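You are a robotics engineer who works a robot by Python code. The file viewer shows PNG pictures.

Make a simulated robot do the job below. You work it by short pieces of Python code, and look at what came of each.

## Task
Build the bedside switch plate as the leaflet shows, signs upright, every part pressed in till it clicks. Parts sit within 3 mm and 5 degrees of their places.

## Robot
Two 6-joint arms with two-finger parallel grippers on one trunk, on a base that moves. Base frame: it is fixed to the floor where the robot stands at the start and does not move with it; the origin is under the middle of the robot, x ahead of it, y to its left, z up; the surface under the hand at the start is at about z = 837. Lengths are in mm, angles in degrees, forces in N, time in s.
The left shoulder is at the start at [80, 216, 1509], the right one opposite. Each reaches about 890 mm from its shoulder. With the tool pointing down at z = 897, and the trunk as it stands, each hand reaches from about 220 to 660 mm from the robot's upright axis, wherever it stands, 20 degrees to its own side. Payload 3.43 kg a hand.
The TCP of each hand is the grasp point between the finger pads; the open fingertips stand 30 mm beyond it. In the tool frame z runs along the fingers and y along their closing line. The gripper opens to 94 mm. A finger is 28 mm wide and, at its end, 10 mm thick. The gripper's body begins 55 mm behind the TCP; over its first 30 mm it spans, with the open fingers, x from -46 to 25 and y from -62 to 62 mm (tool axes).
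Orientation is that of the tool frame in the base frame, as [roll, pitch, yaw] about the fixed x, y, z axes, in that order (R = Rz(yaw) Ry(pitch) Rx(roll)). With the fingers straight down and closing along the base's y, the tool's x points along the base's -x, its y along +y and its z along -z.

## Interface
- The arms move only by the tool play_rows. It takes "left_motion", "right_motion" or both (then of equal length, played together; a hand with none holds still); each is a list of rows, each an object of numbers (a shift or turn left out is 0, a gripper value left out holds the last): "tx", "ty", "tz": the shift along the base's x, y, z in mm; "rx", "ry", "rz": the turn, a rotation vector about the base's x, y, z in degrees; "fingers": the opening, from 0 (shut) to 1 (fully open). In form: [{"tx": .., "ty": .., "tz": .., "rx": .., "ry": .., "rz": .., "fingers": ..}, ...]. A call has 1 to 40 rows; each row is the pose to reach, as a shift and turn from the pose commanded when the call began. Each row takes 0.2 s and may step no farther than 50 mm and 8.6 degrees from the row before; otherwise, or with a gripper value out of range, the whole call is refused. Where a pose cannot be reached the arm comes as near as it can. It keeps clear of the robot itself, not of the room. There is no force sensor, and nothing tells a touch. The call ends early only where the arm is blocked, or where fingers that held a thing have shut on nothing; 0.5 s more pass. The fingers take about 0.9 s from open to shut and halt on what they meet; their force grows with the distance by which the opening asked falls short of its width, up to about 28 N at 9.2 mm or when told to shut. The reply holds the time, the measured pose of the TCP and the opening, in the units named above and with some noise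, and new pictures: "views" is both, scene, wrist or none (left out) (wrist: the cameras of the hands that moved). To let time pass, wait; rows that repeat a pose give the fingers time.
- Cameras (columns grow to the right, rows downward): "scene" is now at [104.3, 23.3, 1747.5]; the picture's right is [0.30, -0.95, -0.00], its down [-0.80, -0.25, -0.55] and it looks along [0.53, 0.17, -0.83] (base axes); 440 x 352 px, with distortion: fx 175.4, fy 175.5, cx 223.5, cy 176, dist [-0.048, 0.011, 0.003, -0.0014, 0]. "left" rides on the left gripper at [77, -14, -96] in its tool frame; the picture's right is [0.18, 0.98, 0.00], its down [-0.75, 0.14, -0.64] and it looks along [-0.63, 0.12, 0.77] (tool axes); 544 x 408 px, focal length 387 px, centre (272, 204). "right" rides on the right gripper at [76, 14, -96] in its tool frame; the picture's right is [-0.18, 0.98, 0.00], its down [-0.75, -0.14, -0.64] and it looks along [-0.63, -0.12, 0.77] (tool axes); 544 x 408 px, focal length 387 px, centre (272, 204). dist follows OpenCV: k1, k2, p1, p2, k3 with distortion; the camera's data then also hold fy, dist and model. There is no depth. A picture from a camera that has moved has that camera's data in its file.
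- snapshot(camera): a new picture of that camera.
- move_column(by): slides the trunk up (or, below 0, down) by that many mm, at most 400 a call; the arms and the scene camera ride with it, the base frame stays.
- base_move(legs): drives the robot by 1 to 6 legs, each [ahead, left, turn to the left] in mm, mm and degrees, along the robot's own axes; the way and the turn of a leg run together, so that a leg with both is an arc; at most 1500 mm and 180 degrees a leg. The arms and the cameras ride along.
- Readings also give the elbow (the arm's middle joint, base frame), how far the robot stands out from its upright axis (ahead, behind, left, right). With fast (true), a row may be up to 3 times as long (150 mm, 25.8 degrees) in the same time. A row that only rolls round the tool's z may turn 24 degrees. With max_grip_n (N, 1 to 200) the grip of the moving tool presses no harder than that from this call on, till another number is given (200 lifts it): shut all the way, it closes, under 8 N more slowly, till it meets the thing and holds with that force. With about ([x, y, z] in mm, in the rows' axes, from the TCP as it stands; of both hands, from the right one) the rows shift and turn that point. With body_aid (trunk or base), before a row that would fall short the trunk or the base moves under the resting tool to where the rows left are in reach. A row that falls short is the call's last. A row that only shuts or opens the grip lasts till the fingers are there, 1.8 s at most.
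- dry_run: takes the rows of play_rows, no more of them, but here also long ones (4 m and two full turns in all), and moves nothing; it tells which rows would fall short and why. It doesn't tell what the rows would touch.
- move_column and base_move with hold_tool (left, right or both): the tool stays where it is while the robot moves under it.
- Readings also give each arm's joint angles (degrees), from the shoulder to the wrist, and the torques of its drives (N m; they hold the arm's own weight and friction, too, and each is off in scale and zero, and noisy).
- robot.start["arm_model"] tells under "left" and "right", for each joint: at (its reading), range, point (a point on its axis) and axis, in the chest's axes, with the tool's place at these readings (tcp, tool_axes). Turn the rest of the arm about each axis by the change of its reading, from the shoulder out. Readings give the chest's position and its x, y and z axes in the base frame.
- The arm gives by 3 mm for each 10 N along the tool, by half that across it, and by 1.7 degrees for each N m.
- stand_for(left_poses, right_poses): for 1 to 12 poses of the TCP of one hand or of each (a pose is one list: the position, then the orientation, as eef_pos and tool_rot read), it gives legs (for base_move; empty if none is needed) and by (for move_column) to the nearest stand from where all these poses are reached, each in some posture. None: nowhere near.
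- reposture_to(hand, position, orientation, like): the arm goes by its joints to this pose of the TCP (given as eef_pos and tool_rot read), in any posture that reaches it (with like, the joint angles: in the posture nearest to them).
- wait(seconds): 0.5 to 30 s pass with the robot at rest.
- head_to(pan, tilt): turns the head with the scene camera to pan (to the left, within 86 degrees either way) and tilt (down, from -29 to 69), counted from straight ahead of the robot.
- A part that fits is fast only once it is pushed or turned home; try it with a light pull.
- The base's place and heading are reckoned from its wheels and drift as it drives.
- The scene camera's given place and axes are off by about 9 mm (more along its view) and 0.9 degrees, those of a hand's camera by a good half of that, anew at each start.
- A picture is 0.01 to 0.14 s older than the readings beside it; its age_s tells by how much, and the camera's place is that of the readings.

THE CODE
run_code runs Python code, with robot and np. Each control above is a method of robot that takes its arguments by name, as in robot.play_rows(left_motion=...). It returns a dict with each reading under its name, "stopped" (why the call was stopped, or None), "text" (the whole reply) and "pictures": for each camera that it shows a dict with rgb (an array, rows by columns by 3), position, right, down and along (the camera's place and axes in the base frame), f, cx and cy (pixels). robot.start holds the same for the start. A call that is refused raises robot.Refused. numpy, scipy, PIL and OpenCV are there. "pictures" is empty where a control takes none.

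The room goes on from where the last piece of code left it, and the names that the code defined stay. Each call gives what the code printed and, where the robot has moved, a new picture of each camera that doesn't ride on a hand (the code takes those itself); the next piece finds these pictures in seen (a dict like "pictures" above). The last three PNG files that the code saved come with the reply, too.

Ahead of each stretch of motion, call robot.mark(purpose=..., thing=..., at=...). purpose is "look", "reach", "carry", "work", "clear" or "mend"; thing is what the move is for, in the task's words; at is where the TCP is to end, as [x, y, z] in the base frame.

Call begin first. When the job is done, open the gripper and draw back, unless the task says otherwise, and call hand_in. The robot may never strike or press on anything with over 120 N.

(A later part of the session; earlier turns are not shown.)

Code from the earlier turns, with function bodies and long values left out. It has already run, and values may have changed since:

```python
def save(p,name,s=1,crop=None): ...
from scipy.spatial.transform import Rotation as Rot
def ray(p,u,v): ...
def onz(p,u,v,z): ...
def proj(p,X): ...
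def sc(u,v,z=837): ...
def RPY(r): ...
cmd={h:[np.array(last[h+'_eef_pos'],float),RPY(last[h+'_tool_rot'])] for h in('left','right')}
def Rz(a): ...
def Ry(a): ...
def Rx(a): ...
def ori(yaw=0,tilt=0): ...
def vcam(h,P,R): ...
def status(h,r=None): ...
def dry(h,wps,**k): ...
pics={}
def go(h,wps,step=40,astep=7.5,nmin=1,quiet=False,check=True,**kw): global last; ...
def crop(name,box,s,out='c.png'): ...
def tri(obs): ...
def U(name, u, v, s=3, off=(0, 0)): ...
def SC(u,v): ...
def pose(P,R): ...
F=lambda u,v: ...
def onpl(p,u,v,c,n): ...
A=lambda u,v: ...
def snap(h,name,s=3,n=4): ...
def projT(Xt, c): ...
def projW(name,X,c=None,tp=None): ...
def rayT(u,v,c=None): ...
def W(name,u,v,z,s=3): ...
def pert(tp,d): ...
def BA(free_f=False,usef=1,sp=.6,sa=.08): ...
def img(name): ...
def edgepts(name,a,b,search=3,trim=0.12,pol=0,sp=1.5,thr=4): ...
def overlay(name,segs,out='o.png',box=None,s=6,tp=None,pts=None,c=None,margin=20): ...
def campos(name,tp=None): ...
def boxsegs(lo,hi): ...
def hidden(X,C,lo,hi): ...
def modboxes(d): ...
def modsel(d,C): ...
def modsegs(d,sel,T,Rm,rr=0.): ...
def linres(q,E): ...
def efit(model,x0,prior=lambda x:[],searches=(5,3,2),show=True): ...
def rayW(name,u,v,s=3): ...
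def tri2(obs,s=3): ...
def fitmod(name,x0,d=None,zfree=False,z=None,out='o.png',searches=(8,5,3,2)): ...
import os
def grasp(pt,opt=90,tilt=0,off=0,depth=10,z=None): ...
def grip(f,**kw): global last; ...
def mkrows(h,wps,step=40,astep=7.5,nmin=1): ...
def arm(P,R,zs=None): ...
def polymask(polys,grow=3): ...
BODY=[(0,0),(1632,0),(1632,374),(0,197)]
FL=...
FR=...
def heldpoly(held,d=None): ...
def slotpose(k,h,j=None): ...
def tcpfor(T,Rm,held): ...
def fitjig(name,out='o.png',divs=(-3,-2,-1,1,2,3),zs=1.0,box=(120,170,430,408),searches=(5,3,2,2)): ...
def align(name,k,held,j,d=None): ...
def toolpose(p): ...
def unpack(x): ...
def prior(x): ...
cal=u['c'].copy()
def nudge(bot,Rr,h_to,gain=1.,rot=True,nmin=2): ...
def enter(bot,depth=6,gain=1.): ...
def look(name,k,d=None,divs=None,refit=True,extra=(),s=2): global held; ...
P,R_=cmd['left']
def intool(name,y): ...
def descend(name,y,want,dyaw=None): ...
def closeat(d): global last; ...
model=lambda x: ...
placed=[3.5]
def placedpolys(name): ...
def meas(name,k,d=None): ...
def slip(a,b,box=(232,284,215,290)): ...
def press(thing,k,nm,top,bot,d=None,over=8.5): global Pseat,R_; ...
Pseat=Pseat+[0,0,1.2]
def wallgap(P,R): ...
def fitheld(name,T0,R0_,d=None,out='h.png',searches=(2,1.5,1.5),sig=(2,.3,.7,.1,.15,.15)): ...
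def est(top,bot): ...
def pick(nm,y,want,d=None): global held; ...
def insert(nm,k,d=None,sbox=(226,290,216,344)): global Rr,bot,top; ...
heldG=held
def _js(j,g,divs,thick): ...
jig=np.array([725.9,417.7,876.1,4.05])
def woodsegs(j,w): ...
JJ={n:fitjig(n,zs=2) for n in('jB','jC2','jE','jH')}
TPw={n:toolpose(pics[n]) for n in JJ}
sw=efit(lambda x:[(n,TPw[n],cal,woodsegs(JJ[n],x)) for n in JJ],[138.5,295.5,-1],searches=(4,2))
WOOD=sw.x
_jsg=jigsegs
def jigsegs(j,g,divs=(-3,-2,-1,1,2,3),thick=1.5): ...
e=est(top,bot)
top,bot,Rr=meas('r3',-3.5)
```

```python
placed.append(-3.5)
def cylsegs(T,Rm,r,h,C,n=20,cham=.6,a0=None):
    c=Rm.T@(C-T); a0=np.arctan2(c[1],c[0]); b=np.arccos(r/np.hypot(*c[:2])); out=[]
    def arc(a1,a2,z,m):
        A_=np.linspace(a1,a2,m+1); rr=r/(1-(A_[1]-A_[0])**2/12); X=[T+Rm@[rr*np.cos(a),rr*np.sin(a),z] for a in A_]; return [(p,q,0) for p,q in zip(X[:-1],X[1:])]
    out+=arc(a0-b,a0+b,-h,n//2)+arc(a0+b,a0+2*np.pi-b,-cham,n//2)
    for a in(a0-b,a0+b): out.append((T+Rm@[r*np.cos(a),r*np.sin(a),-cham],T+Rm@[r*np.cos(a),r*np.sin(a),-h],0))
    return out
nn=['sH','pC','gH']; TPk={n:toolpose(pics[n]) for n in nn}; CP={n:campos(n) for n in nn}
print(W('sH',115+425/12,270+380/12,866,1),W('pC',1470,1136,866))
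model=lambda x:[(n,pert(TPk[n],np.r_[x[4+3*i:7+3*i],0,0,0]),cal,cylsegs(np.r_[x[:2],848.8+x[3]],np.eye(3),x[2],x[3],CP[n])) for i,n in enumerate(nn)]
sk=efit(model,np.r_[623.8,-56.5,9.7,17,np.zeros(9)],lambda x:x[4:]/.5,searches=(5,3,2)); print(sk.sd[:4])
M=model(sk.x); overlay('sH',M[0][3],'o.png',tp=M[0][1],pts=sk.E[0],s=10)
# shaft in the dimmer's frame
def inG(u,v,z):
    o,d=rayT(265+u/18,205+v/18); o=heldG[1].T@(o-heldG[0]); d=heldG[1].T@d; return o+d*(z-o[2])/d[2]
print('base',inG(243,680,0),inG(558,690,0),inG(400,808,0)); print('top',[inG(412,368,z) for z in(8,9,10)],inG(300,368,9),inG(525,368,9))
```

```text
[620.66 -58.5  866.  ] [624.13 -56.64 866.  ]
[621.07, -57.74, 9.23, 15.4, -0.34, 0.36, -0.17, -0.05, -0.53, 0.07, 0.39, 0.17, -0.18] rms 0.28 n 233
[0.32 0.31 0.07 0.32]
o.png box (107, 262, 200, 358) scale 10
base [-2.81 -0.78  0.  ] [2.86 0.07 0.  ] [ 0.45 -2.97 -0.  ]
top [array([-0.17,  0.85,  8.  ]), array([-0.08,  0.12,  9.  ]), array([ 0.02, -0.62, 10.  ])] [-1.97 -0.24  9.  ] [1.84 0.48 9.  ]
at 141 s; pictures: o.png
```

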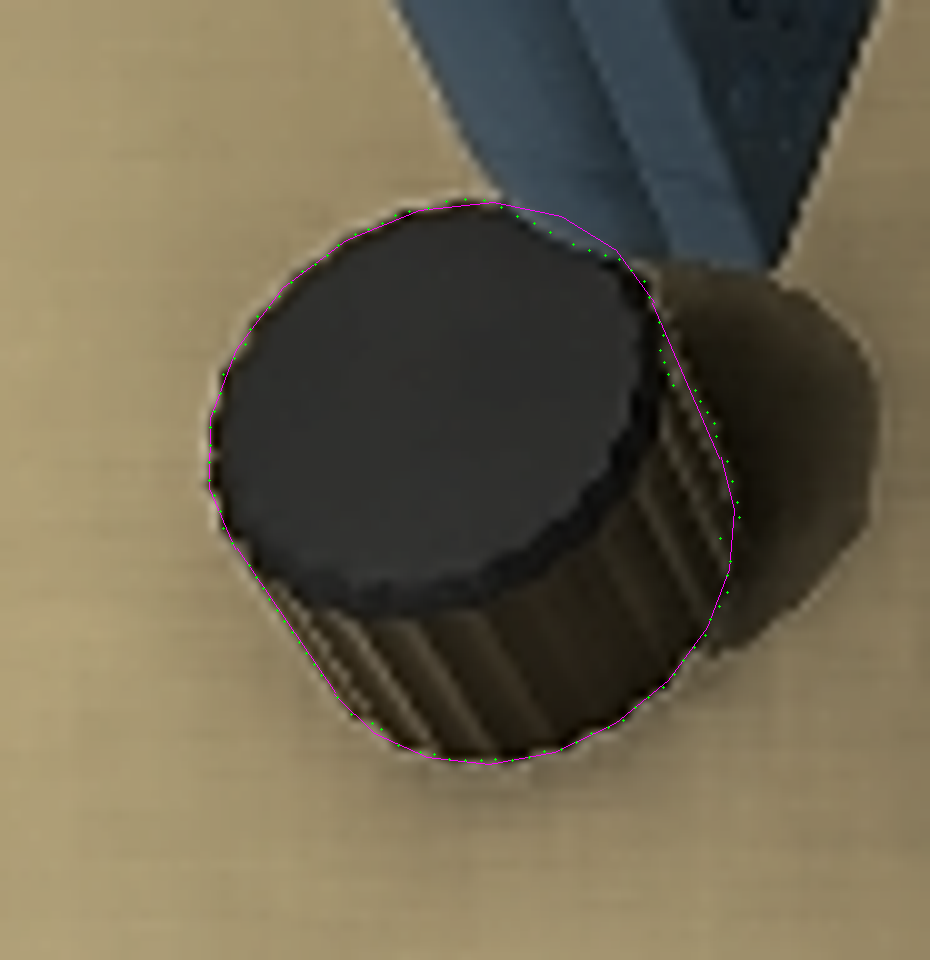

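```python
KR,KH=sk.x[2],sk.x[3]; knob=np.r_[sk.x[:2],848.8+KH]
robot.mark(purpose='clear',thing='red switch module',at=list(Pseat+[-8,-30,42]))
grip(54/94)
R=ori(jig[3]-90,0); G=knob+[0,0,30-11.5]
go('left',[(Pseat+[0,0,24],R_)],step=25,quiet=True)
snap('left','rDone',2)
robot.mark(purpose='reach',thing='dimmer knob',at=list(G))
OFF=np.array([-2,-.6,.8])
go('left',[(Pseat+[-8,-30,38],R,36/94),(G+[10,40,45],R),(G+[0,0,22]-OFF,R)],step=42,astep=8.2)
p=snap('left','nH',2)
def fitknob(name,T0,zs=.7,searches=(8,5,3,2),out='o.png'):
    tp=toolpose(pics[name]);C=campos(name); model=lambda x:[(name,tp,cal,cylsegs(x,np.eye(3),KR,KH,C))]
    s=efit(model,T0,lambda x:[(x[2]-T0[2])/zs],searches=searches); overlay(name,model(s.x)[0][3],out,pts=s.E[0],s=10); print('in tool',tp[1].T@(s.x-tp[0])); return s.x
kn=fitknob('nH',knob)
```

```text
left t 142.0 pos [733.4, 331.3, 911.6] rot [-180.0, 0.0, 94.1] gap 53.9 stopped None 
  q [88.1, 25.3, 0.0, 68.6, 0.0, -93.9, -124.3] tq [0.1, 14.48, 0.03, 6.11, -0.05, -0.02, 0.01] elbow [484.3, 129.7, 1132.0] chest [119.9, -61.8, 1443.5] err [ 0.81 -0.86  1.51]
left t 145.4 pos [621.6, -57.1, 901.3] rot [179.9, -0.2, 94.2] gap 35.8 stopped None 
  q [35.2, -9.4, 0.0, 110.9, 0.0, -101.6, -71.4] tq [0.32, 5.27, -0.09, 6.64, 0.04, -0.03, 0.0] elbow [310.3, 21.8, 1080.0] chest [119.9, -61.8, 1443.5] err [-1.47  0.04 -2.6 ]
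[620.43, -57.56, 864.73] rms 0.26 n 115
o.png box (240, 236, 332, 341) scale 10
in tool [-0.35 -0.97 37.36]
at 145 s; pictures: scene, rDone.png, nH.png, o.png
```

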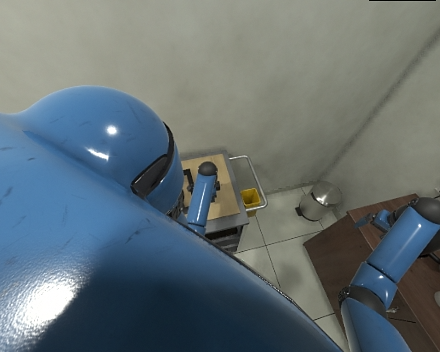

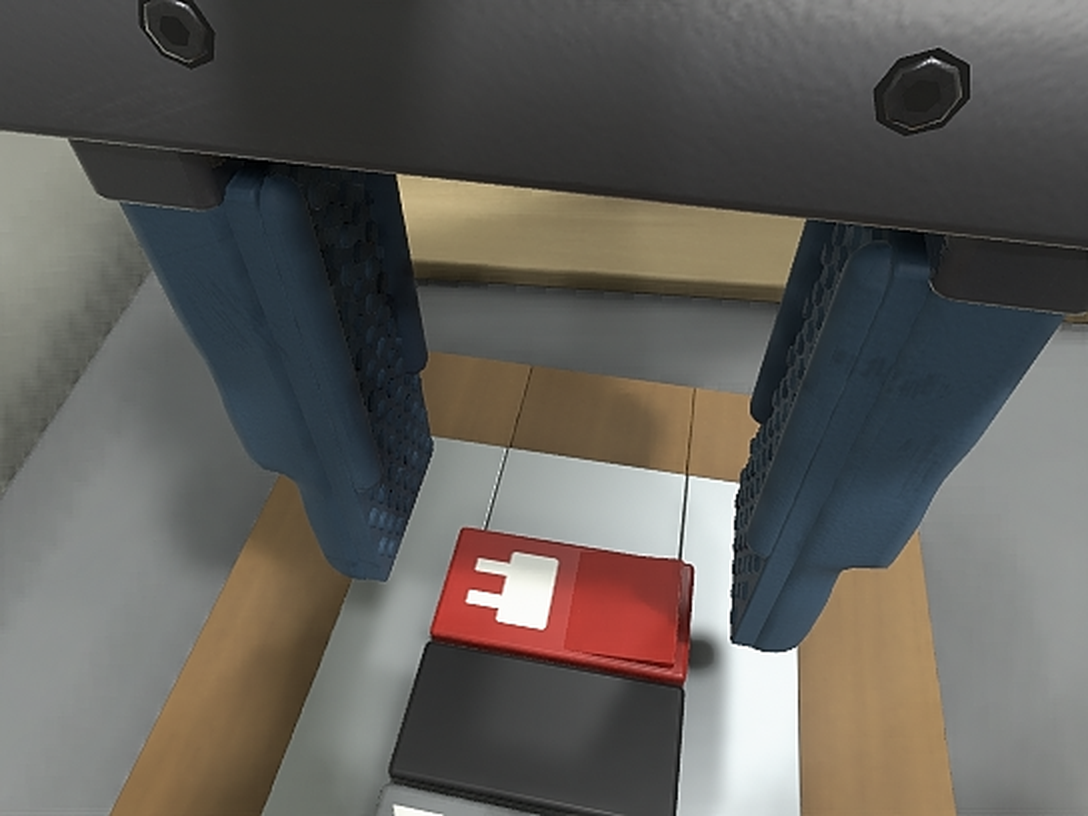

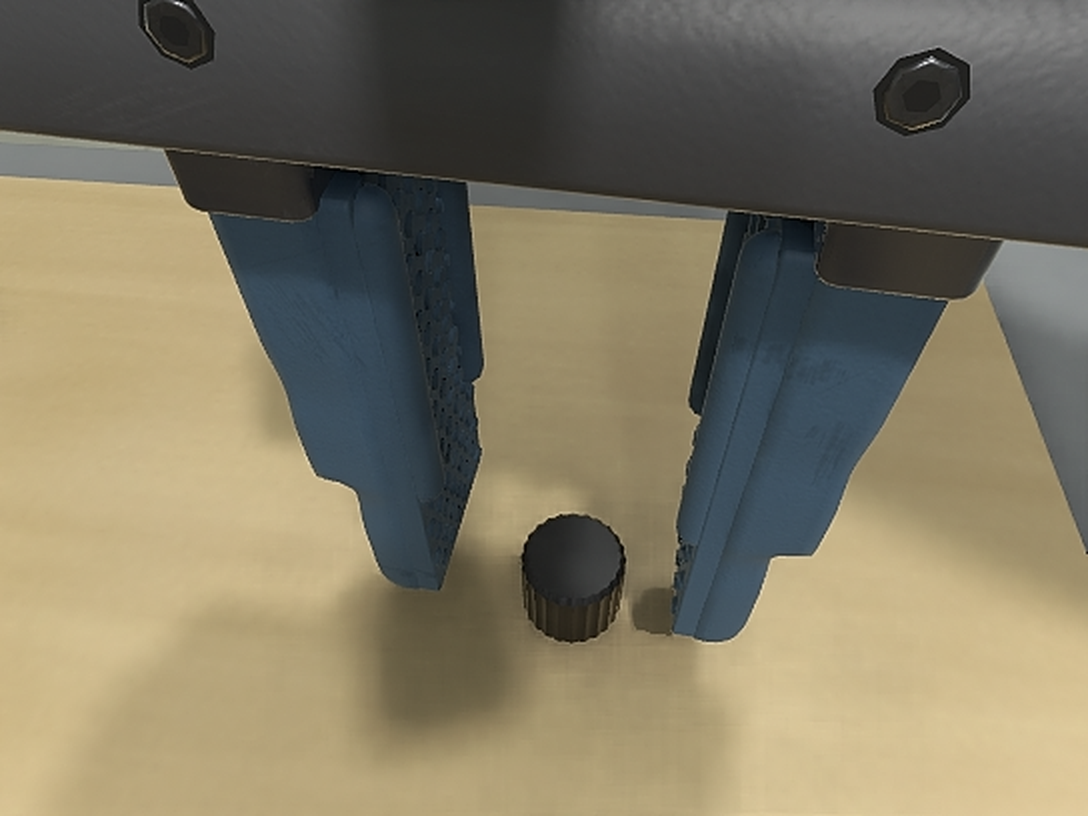

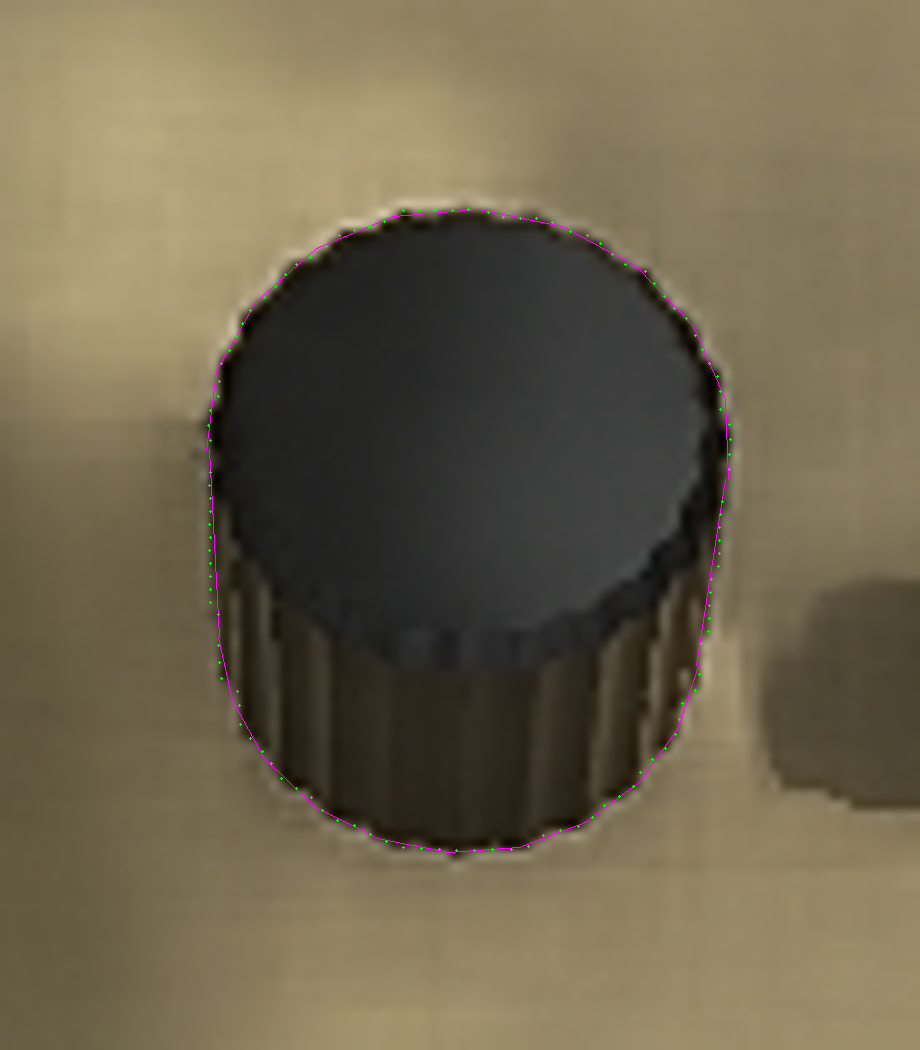

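```python
P,R=cmd['left']; d=R.apply([-.35,-.5,19.0])
go('left',[(P+d,R)],step=9)
snap('left','nG',2); kn=fitknob('nG',kn); tp=toolpose(pics['nG']); it=tp[1].T@(kn-tp[0]); err=it-[0,0,19]
assert np.abs(err).max()<4
dd=R.apply(err) if (np.abs(err)>[2,1.8,1.8]).any() else np.zeros(3)
closeat(dd)
snap('left','nC',3); kn2=fitknob('nC',kn,zs=.4,searches=(4,2,1.5),out='o2.png'); os.remove('nG.png')
```

```text
left t 146.2 pos [621.0, -57.9, 885.0] rot [-180.0, 0.0, 94.1] gap 35.8 stopped None 
  q [35.2, -9.6, 0.0, 108.1, 0.0, -98.5, -71.4] tq [-0.12, 4.57, -0.13, 6.62, -0.04, 0.01, 0.01] elbow [309.6, 19.4, 1079.7] chest [119.9, -61.6, 1443.5] err [-1.6  -0.37  0.1 ]
[620.48, -57.78, 865.03] rms 0.29 n 126
o.png box (237, 210, 335, 320) scale 10
in tool [-0.28 -0.48 20.51]
left t 147.0 pos [621.3, -57.5, 884.7] rot [-180.0, 0.0, 94.1] gap 17.5 stopped None 
  q [35.2, -9.6, 0.0, 108.0, 0.0, -98.5, -71.5] tq [-0.09, 5.34, -0.01, 6.32, -0.03, -0.02, 0.02] elbow [309.6, 19.4, 1079.7] chest [120.0, -61.7, 1443.5] err [-1.3   0.03 -0.2 ]
[621.25, -57.99, 865.14] rms 0.32 n 108
o2.png box (236, 207, 334, 318) scale 10
in tool [-0.89 -0.01 20.1 ]
at 147 s; pictures: scene, o.png, nC.png, o2.png
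```

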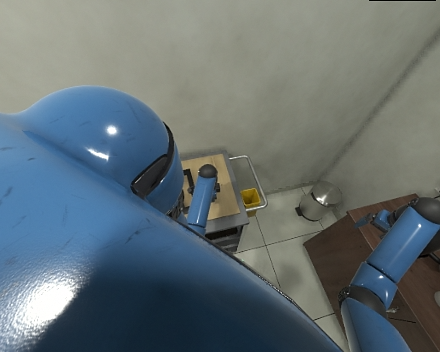

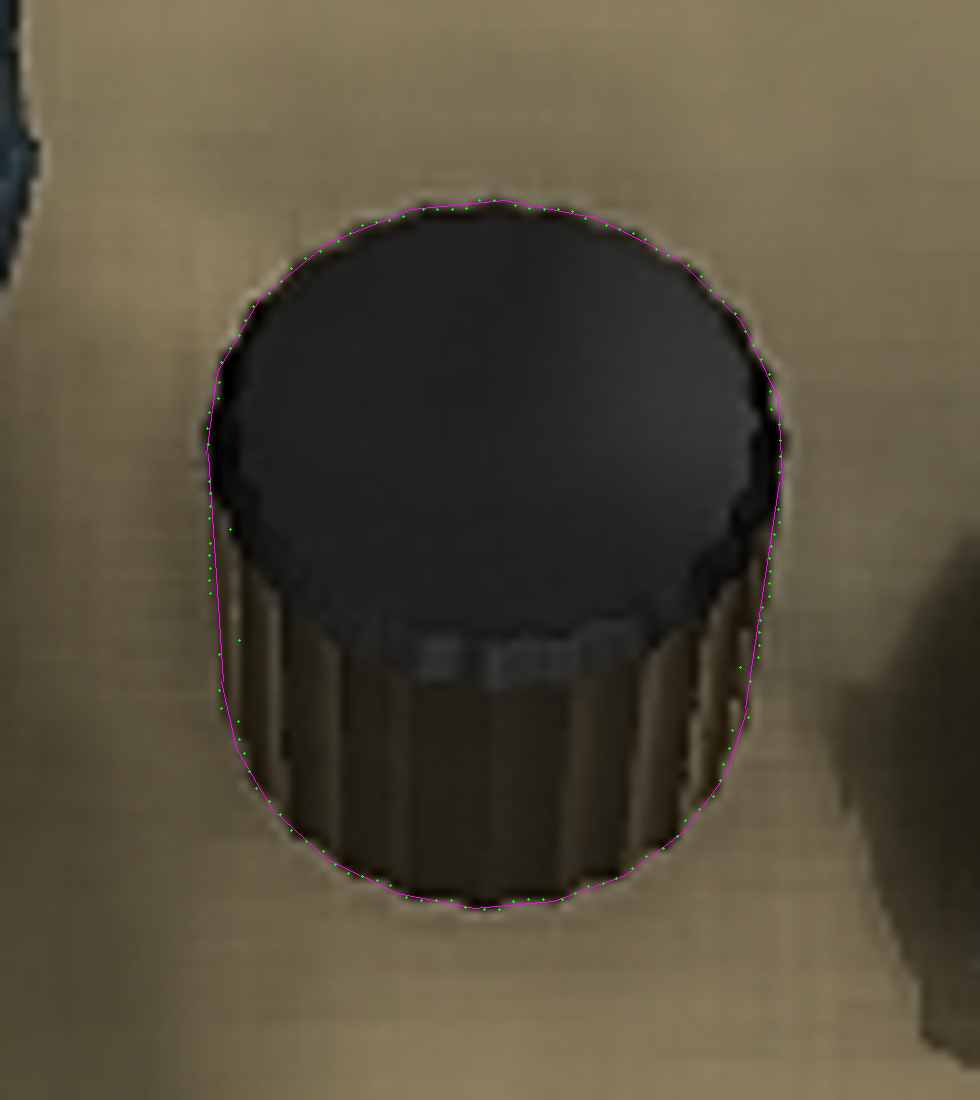

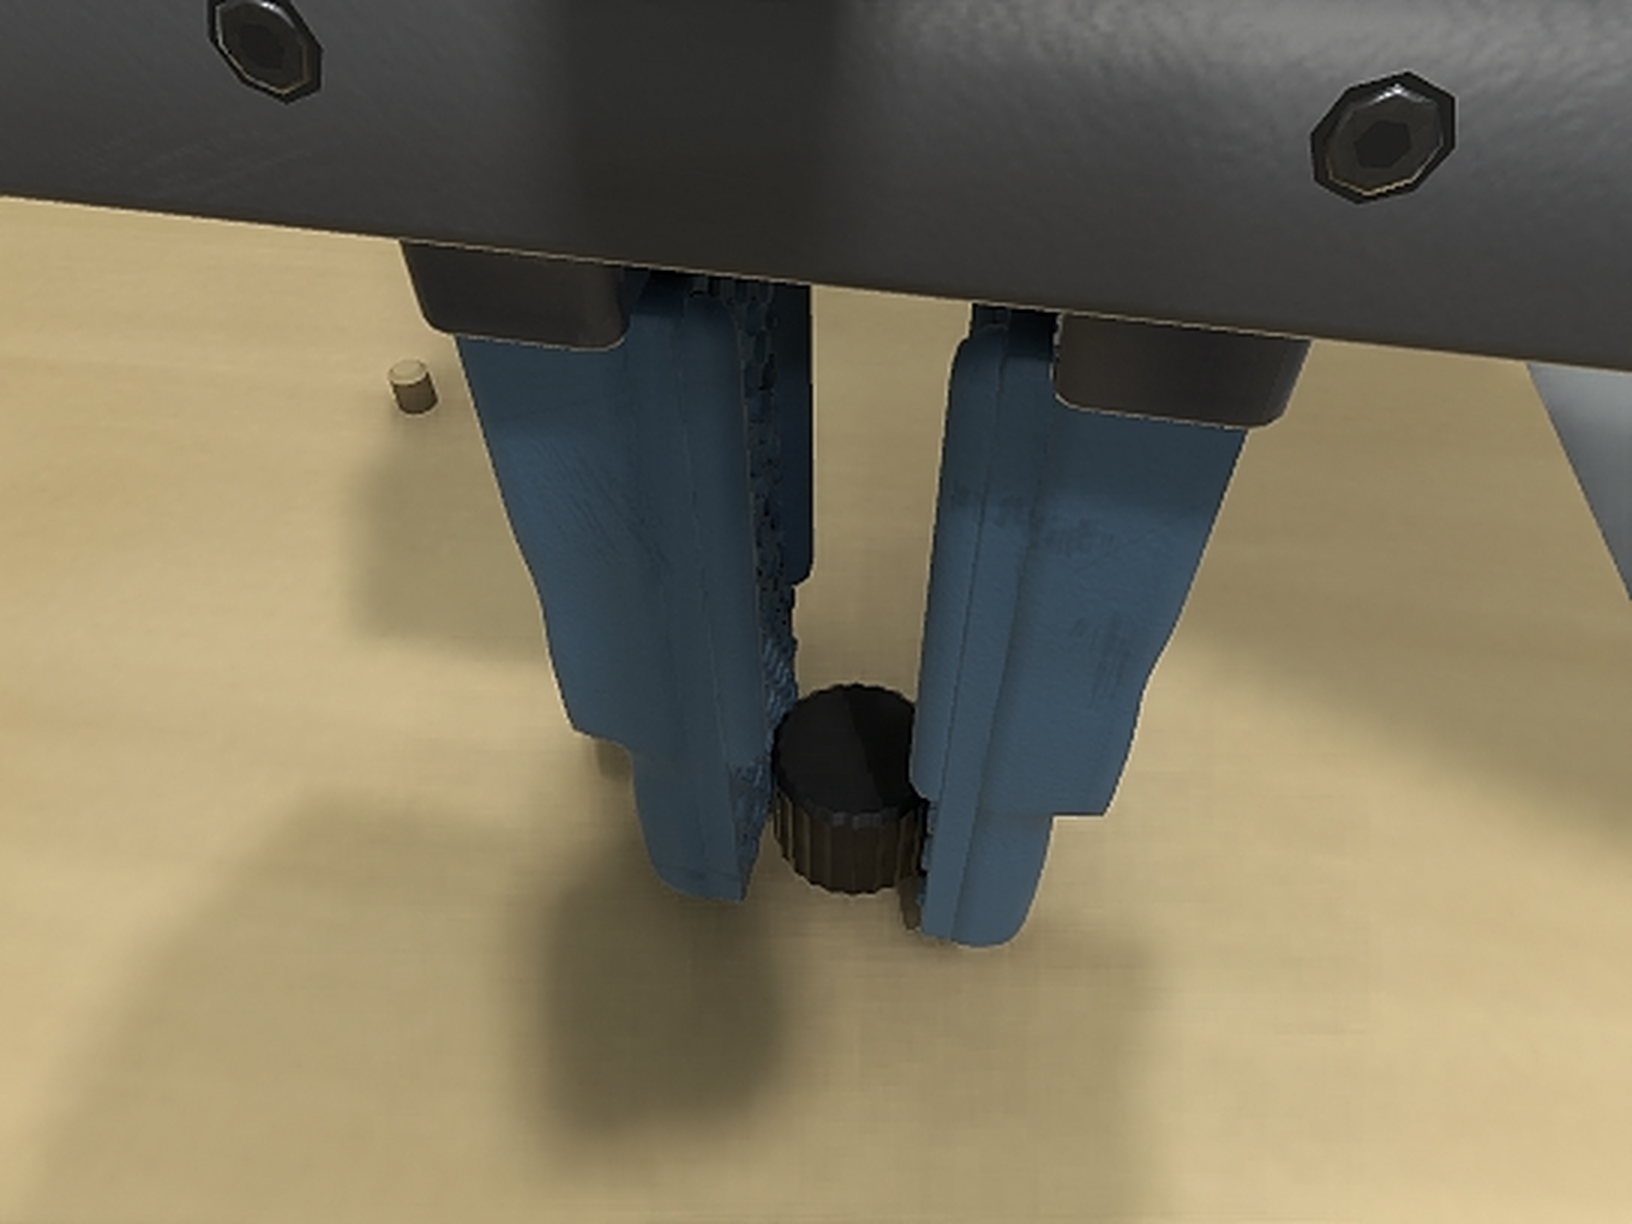

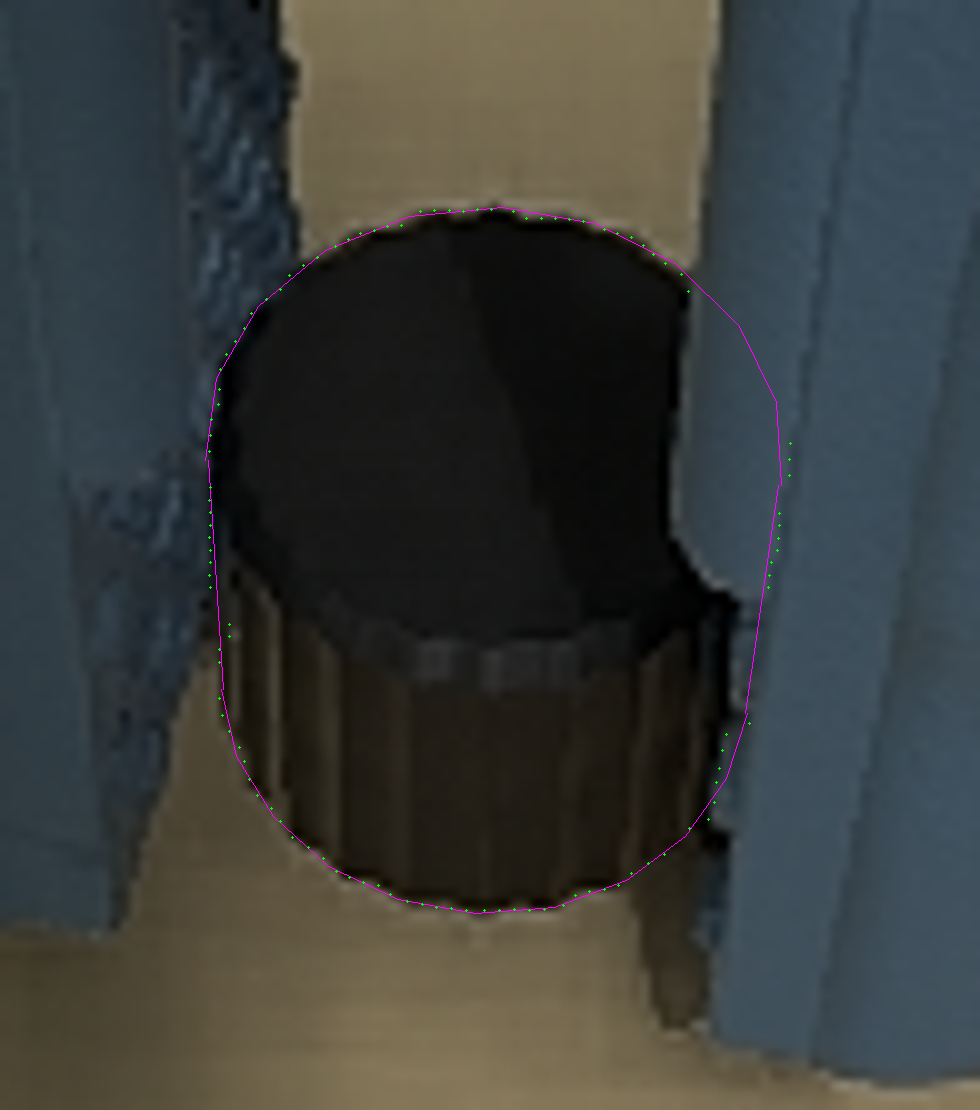

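```python
tp=toolpose(pics['nC']); held=(tp[1].T@(kn2-tp[0]),Rot.from_euler('xyz',[180,0,90],degrees=True).as_matrix())
dK=np.array([18.5,18.5,KH,18.5,18.5,KH]); FACE=12.9
P0,R=cmd['left']
Ph,Rh=tcpfor(*slotpose(-1.5,FACE+9.1+KH+16),held); print(Ph,Rh.as_euler('xyz',degrees=True),arm(Ph-[0,0,35],Rh))
robot.mark(purpose='carry',thing='dimmer knob',at=list(Ph-[0,0,25]))
go('left',[(P0+[0,0,25],R),(P0+[6,25,55],R),(Ph+[-8,-40,5],Rh),(Ph+[0,-8,2],Rh),(Ph+[.5,0,-1],Rh)],step=38)
snap('left','n1',3)
FL18=[(400,238),(812,285),(812,575),(797,590),(797,700),(775,800),(745,903),(665,888),(635,800),(630,750),(573,730),(540,600),(455,340),(425,325)]
FR18=[(970,300),(1312,338),(1285,420),(1248,432),(1145,690),(1107,817),(1055,820),(1025,935),(985,948),(918,935),(910,780),(950,370)]
FLm,FRm=FL,FR; FL,FR=FL18,FR18; SIDE=-1
def meas(name,k,d=None):
    pics[name]['mask']=polymask([BODY,FL,FR]+heldpoly(held,d)+placedpolys(name),2)
    j=fitjig(name,divs=[],zs=2,box=(110,80,430,408),searches=(6,4,2,2)); pics[name]['j']=j; return align(name,k,held,j,d)
top,bot,Rr=meas('n1',-1.5,dK)
```

```text
[728.31 383.69 949.6 ] [180.     0.    94.05] {'D': 627, 'wrist': np.float64(90.7), 'dirn': np.float64(43.0), 'clear': 109}
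left t 150.7 pos [731.5, 384.3, 948.4] rot [179.9, 0.0, 94.1] gap 17.5 stopped None 
  q [92.5, 31.4, 0.0, 65.3, 0.0, -96.8, -128.8] tq [-0.03, 16.29, 0.0, 6.94, -0.13, -0.1, -0.02] elbow [496.0, 165.3, 1154.7] chest [119.8, -61.8, 1443.5] err [ 2.69  0.61 -0.2 ]
[725.75, 417.88, 875.46, 3.97] rms 0.21 n 613
 sd [0.04 0.13 0.07 0.04]
o.png box (110, 80, 430, 408) scale 3
rel. slot: top [ 2.29  0.19 53.  ] bottom [ 2.3   0.19 37.59] angles [-0.01 -0.01  0.14] | pose-cmd [ 1.58  0.53 -0.05]
at 151 s; pictures: scene, n1.png, o.png
```

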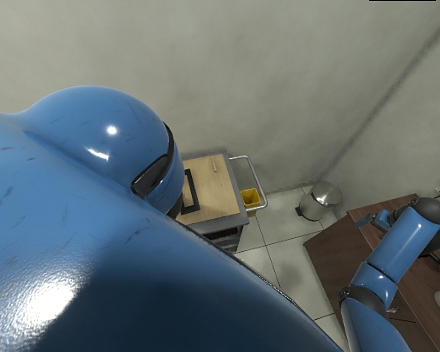

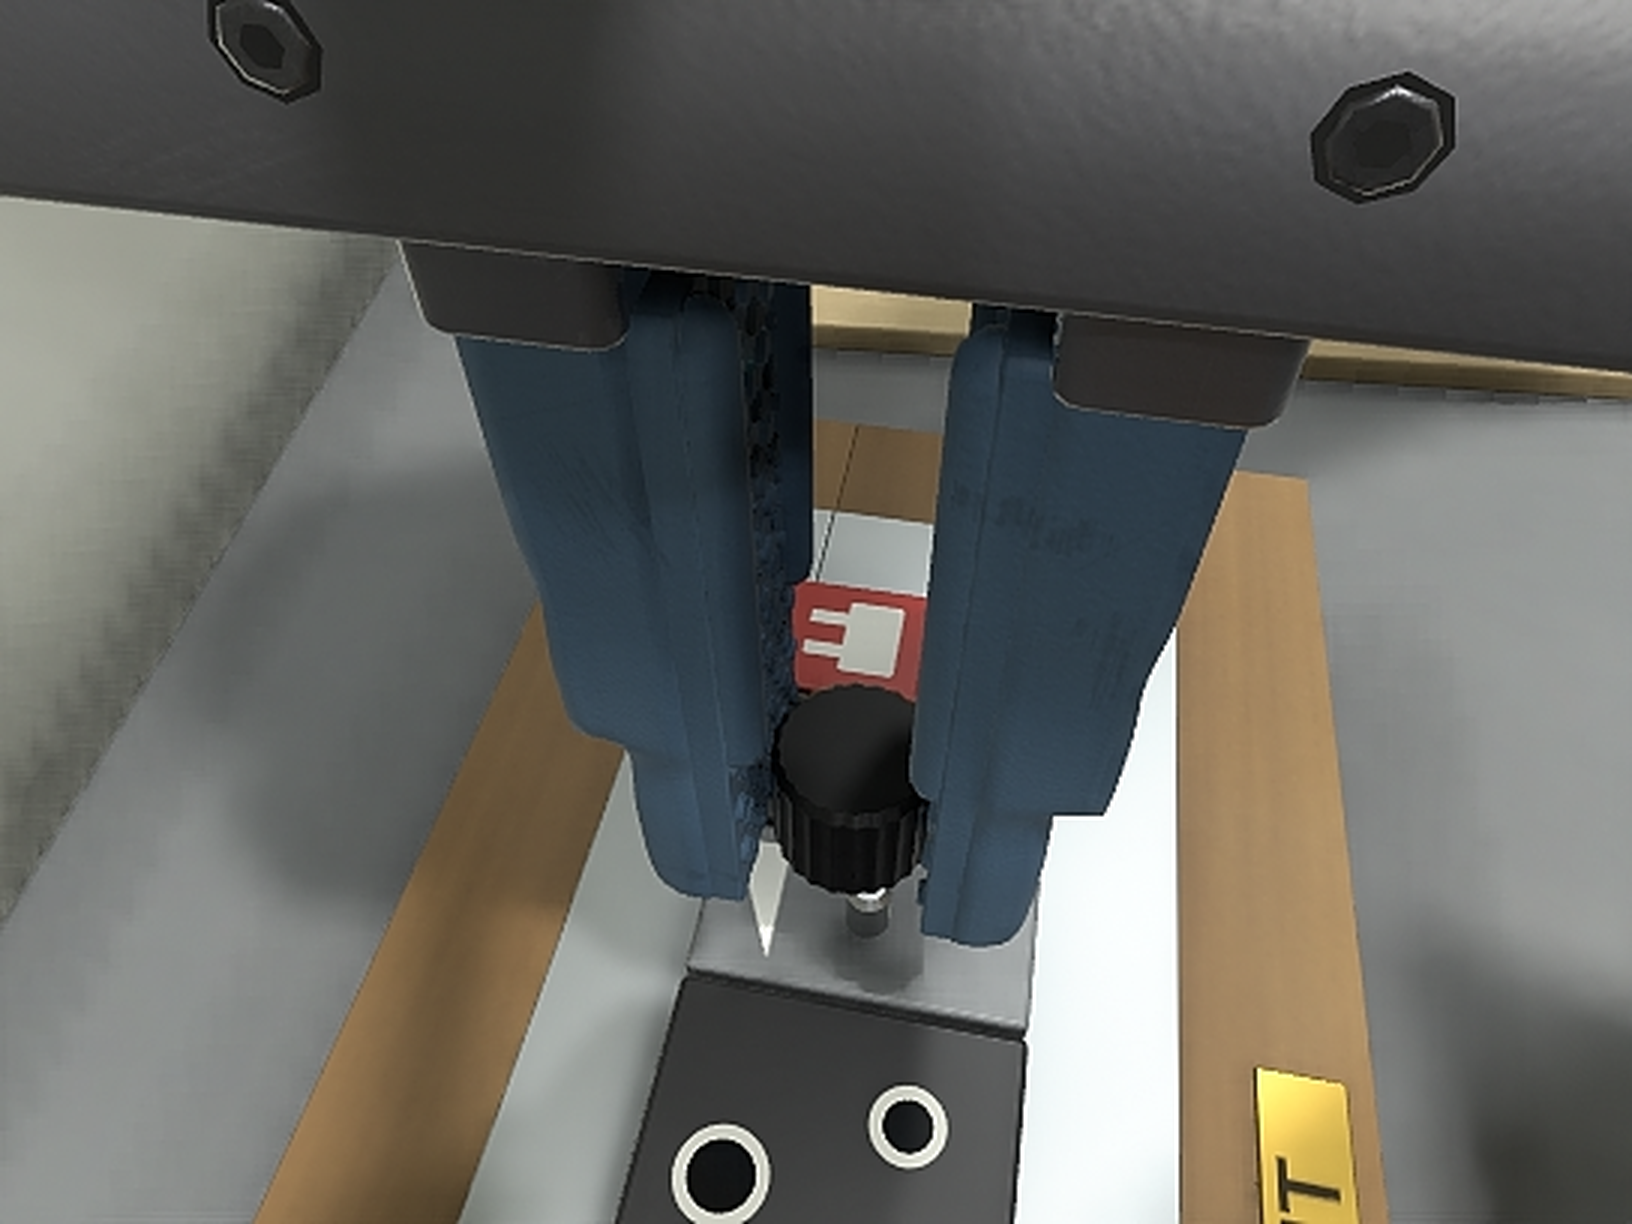

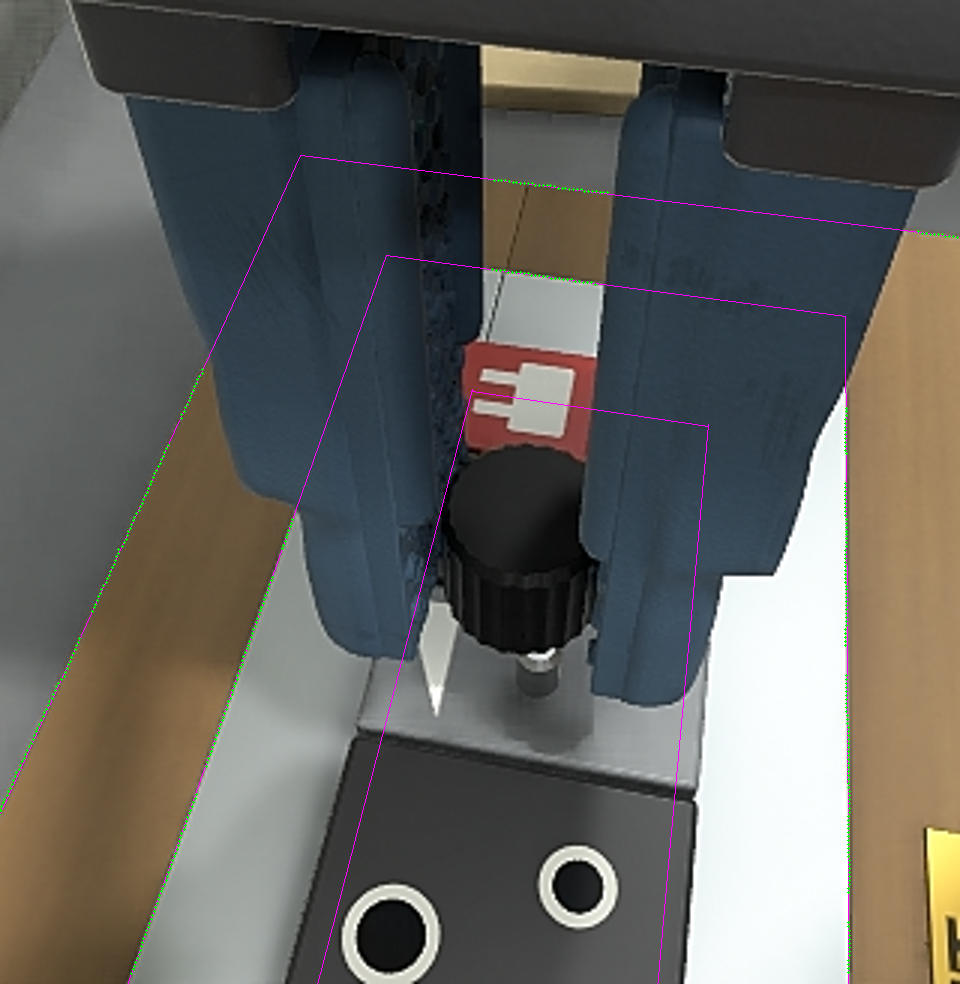

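```python
T,Rm=slotpose(-1.5,13+8,pics['n1']['j'])
overlay('n1',cylsegs(T,Rm,2.95,8,campos('n1'),cham=0),'c.png',box=(270,280,310,325),s=24)
def estk(bot): return np.r_[bot[:2],bot[2]-22.1]
nudge(estk(bot),Rr,3.2,gain=.7,rot=False)
snap('left','n2',2); top,bot,Rr=meas('n2',-1.5,dK); print(estk(bot)); os.remove('o.png')
```

```text
c.png box (270, 280, 310, 325) scale 24
left t 151.8 pos [727.2, 383.6, 937.7] rot [-180.0, 0.0, 94.1] gap 17.5 stopped None 
  q [92.7, 30.8, 0.0, 64.1, 0.0, -95.0, -129.0] tq [-0.45, 17.1, -0.1, 6.38, -0.09, 0.09, 0.04] elbow [493.7, 164.5, 1149.6] chest [120.1, -61.4, 1443.5] err [-0.02  0.15  1.39]
[726.0, 418.0, 876.35, 3.92] rms 0.17 n 627
 sd [0.03 0.14 0.05 0.04]
o.png box (110, 80, 430, 408) scale 3
rel. slot: top [-1.1  -0.49 40.63] bottom [-1.1  -0.49 25.22] angles [0.01 0.02 0.2 ] | pose-cmd [ 0.05 -0.03  0.77]
[-1.1  -0.49  3.12]
at 152 s; pictures: scene, c.png, n2.png
```

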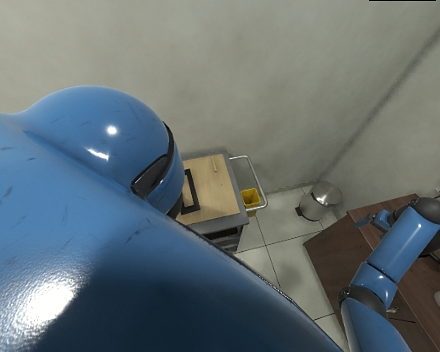

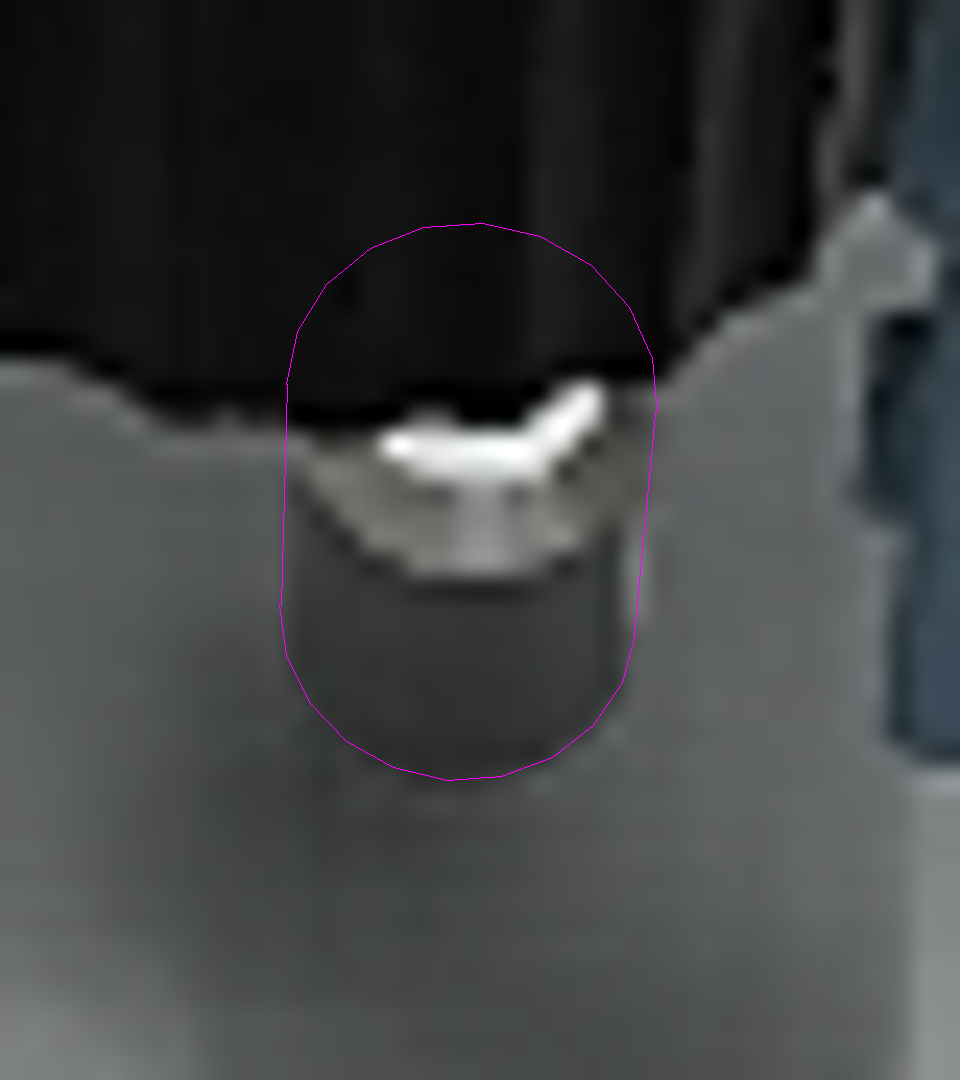

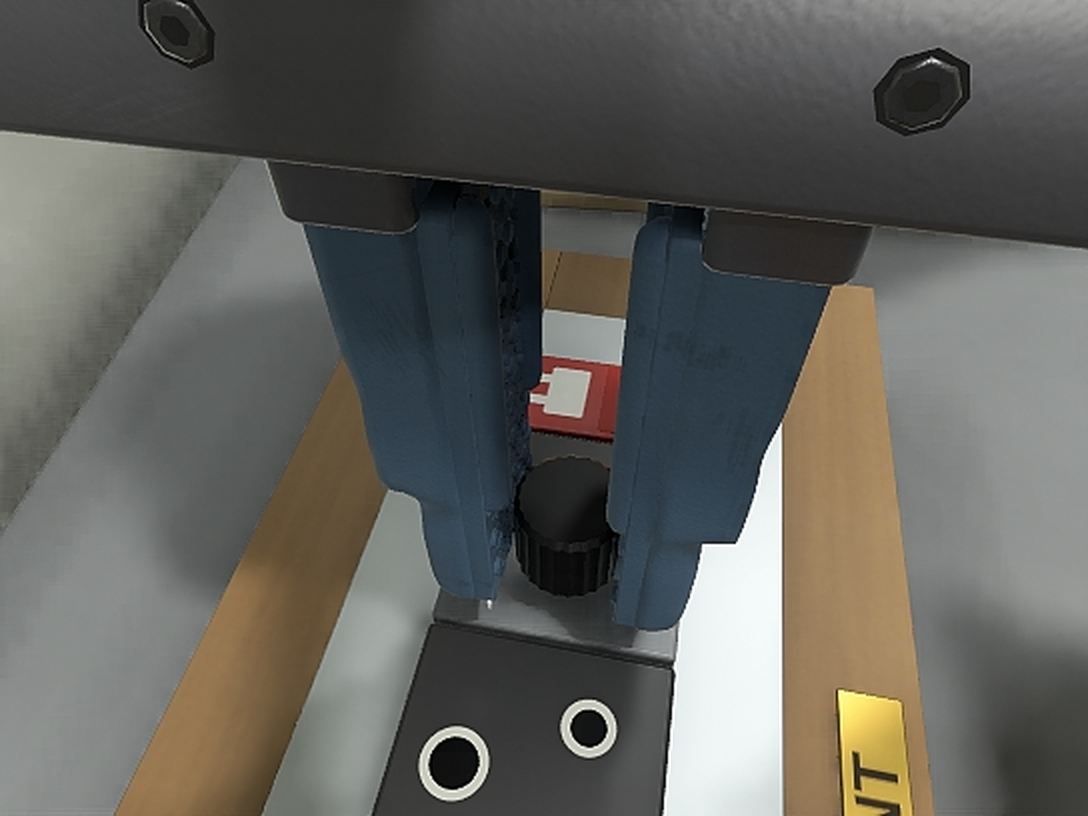

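```python
enter(estk(bot),depth=3.5,gain=.85)
snap('left','n3',2); top,bot,Rr=meas('n3',-1.5,dK); print(estk(bot)); os.remove('o.png'); slip('n2','n3',(236,292,262,302))
```

```text
left t 152.8 pos [728.0, 383.7, 928.9] rot [179.9, 0.0, 94.1] gap 17.5 stopped None 
  q [92.7, 31.0, 0.0, 62.7, 0.0, -93.7, -129.0] tq [0.11, 15.92, 0.07, 6.11, -0.21, -0.13, 0.0] elbow [494.1, 165.7, 1151.3] chest [121.3, -63.7, 1444.5] err [-0.13 -0.23 -0.79]
[725.68, 417.15, 875.95, 3.97] rms 0.2 n 652
 sd [0.03 0.14 0.05 0.04]
o.png box (110, 80, 430, 408) scale 3
rel. slot: top [-0.47  0.1  34.2 ] bottom [-0.45  0.08 18.8 ] angles [-0.07 -0.06  0.15] | pose-cmd [-0.59 -0.69  0.56]
[-0.45  0.08 -3.3 ]
slip px [0.05 0.04]
at 153 s; pictures: scene, n3.png
```

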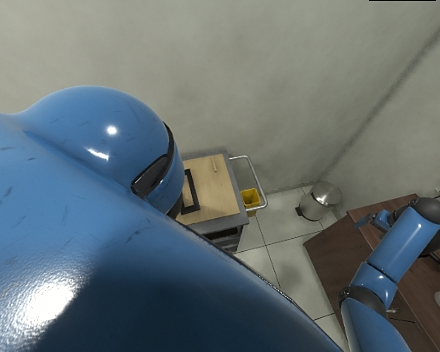

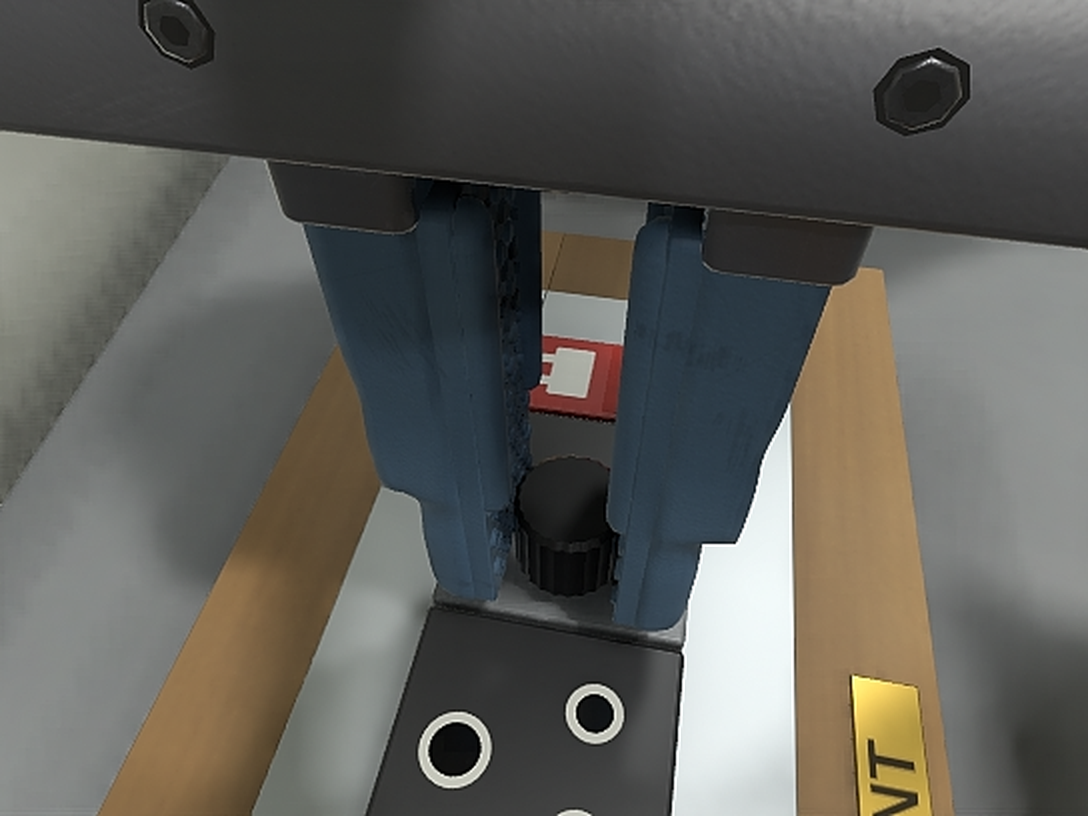

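```python
P,R_=cmd['left']; Pseat=P+[.4,0,-(bot[2]-13.5)]
robot.mark(purpose='work',thing='dimmer knob',at=list(Pseat))
go('left',[(Pseat-[0,0,8],R_)],step=3.5)
snap('left','nP',2); t1,b1,Rr=meas('nP',-1.5,dK); os.remove('o.png'); slip('n3','nP',(236,292,262,302))
```

```text
left t 153.8 pos [727.1, 384.0, 926.1] rot [179.8, 0.1, 94.1] gap 17.5 stopped None 
  q [92.8, 31.4, 0.0, 60.7, 0.2, -92.0, -129.1] tq [1.35, 10.11, -0.2, 2.64, -0.86, 0.0, 0.02] elbow [494.6, 170.2, 1154.7] chest [117.8, -64.4, 1444.2] err [-1.43  0.07  9.71]
[724.57, 417.82, 876.33, 4.02] rms 0.19 n 674
 sd [0.03 0.13 0.04 0.03]
o.png box (110, 80, 430, 408) scale 3
rel. slot: top [-0.18 -0.2  29.34] bottom [-0.12 -0.2  13.93] angles [-0.04 -0.25  0.13] | pose-cmd [-1.83 -0.32  9.38]
slip px [ 0.21 -0.11]
at 154 s; pictures: scene, nP.png
```

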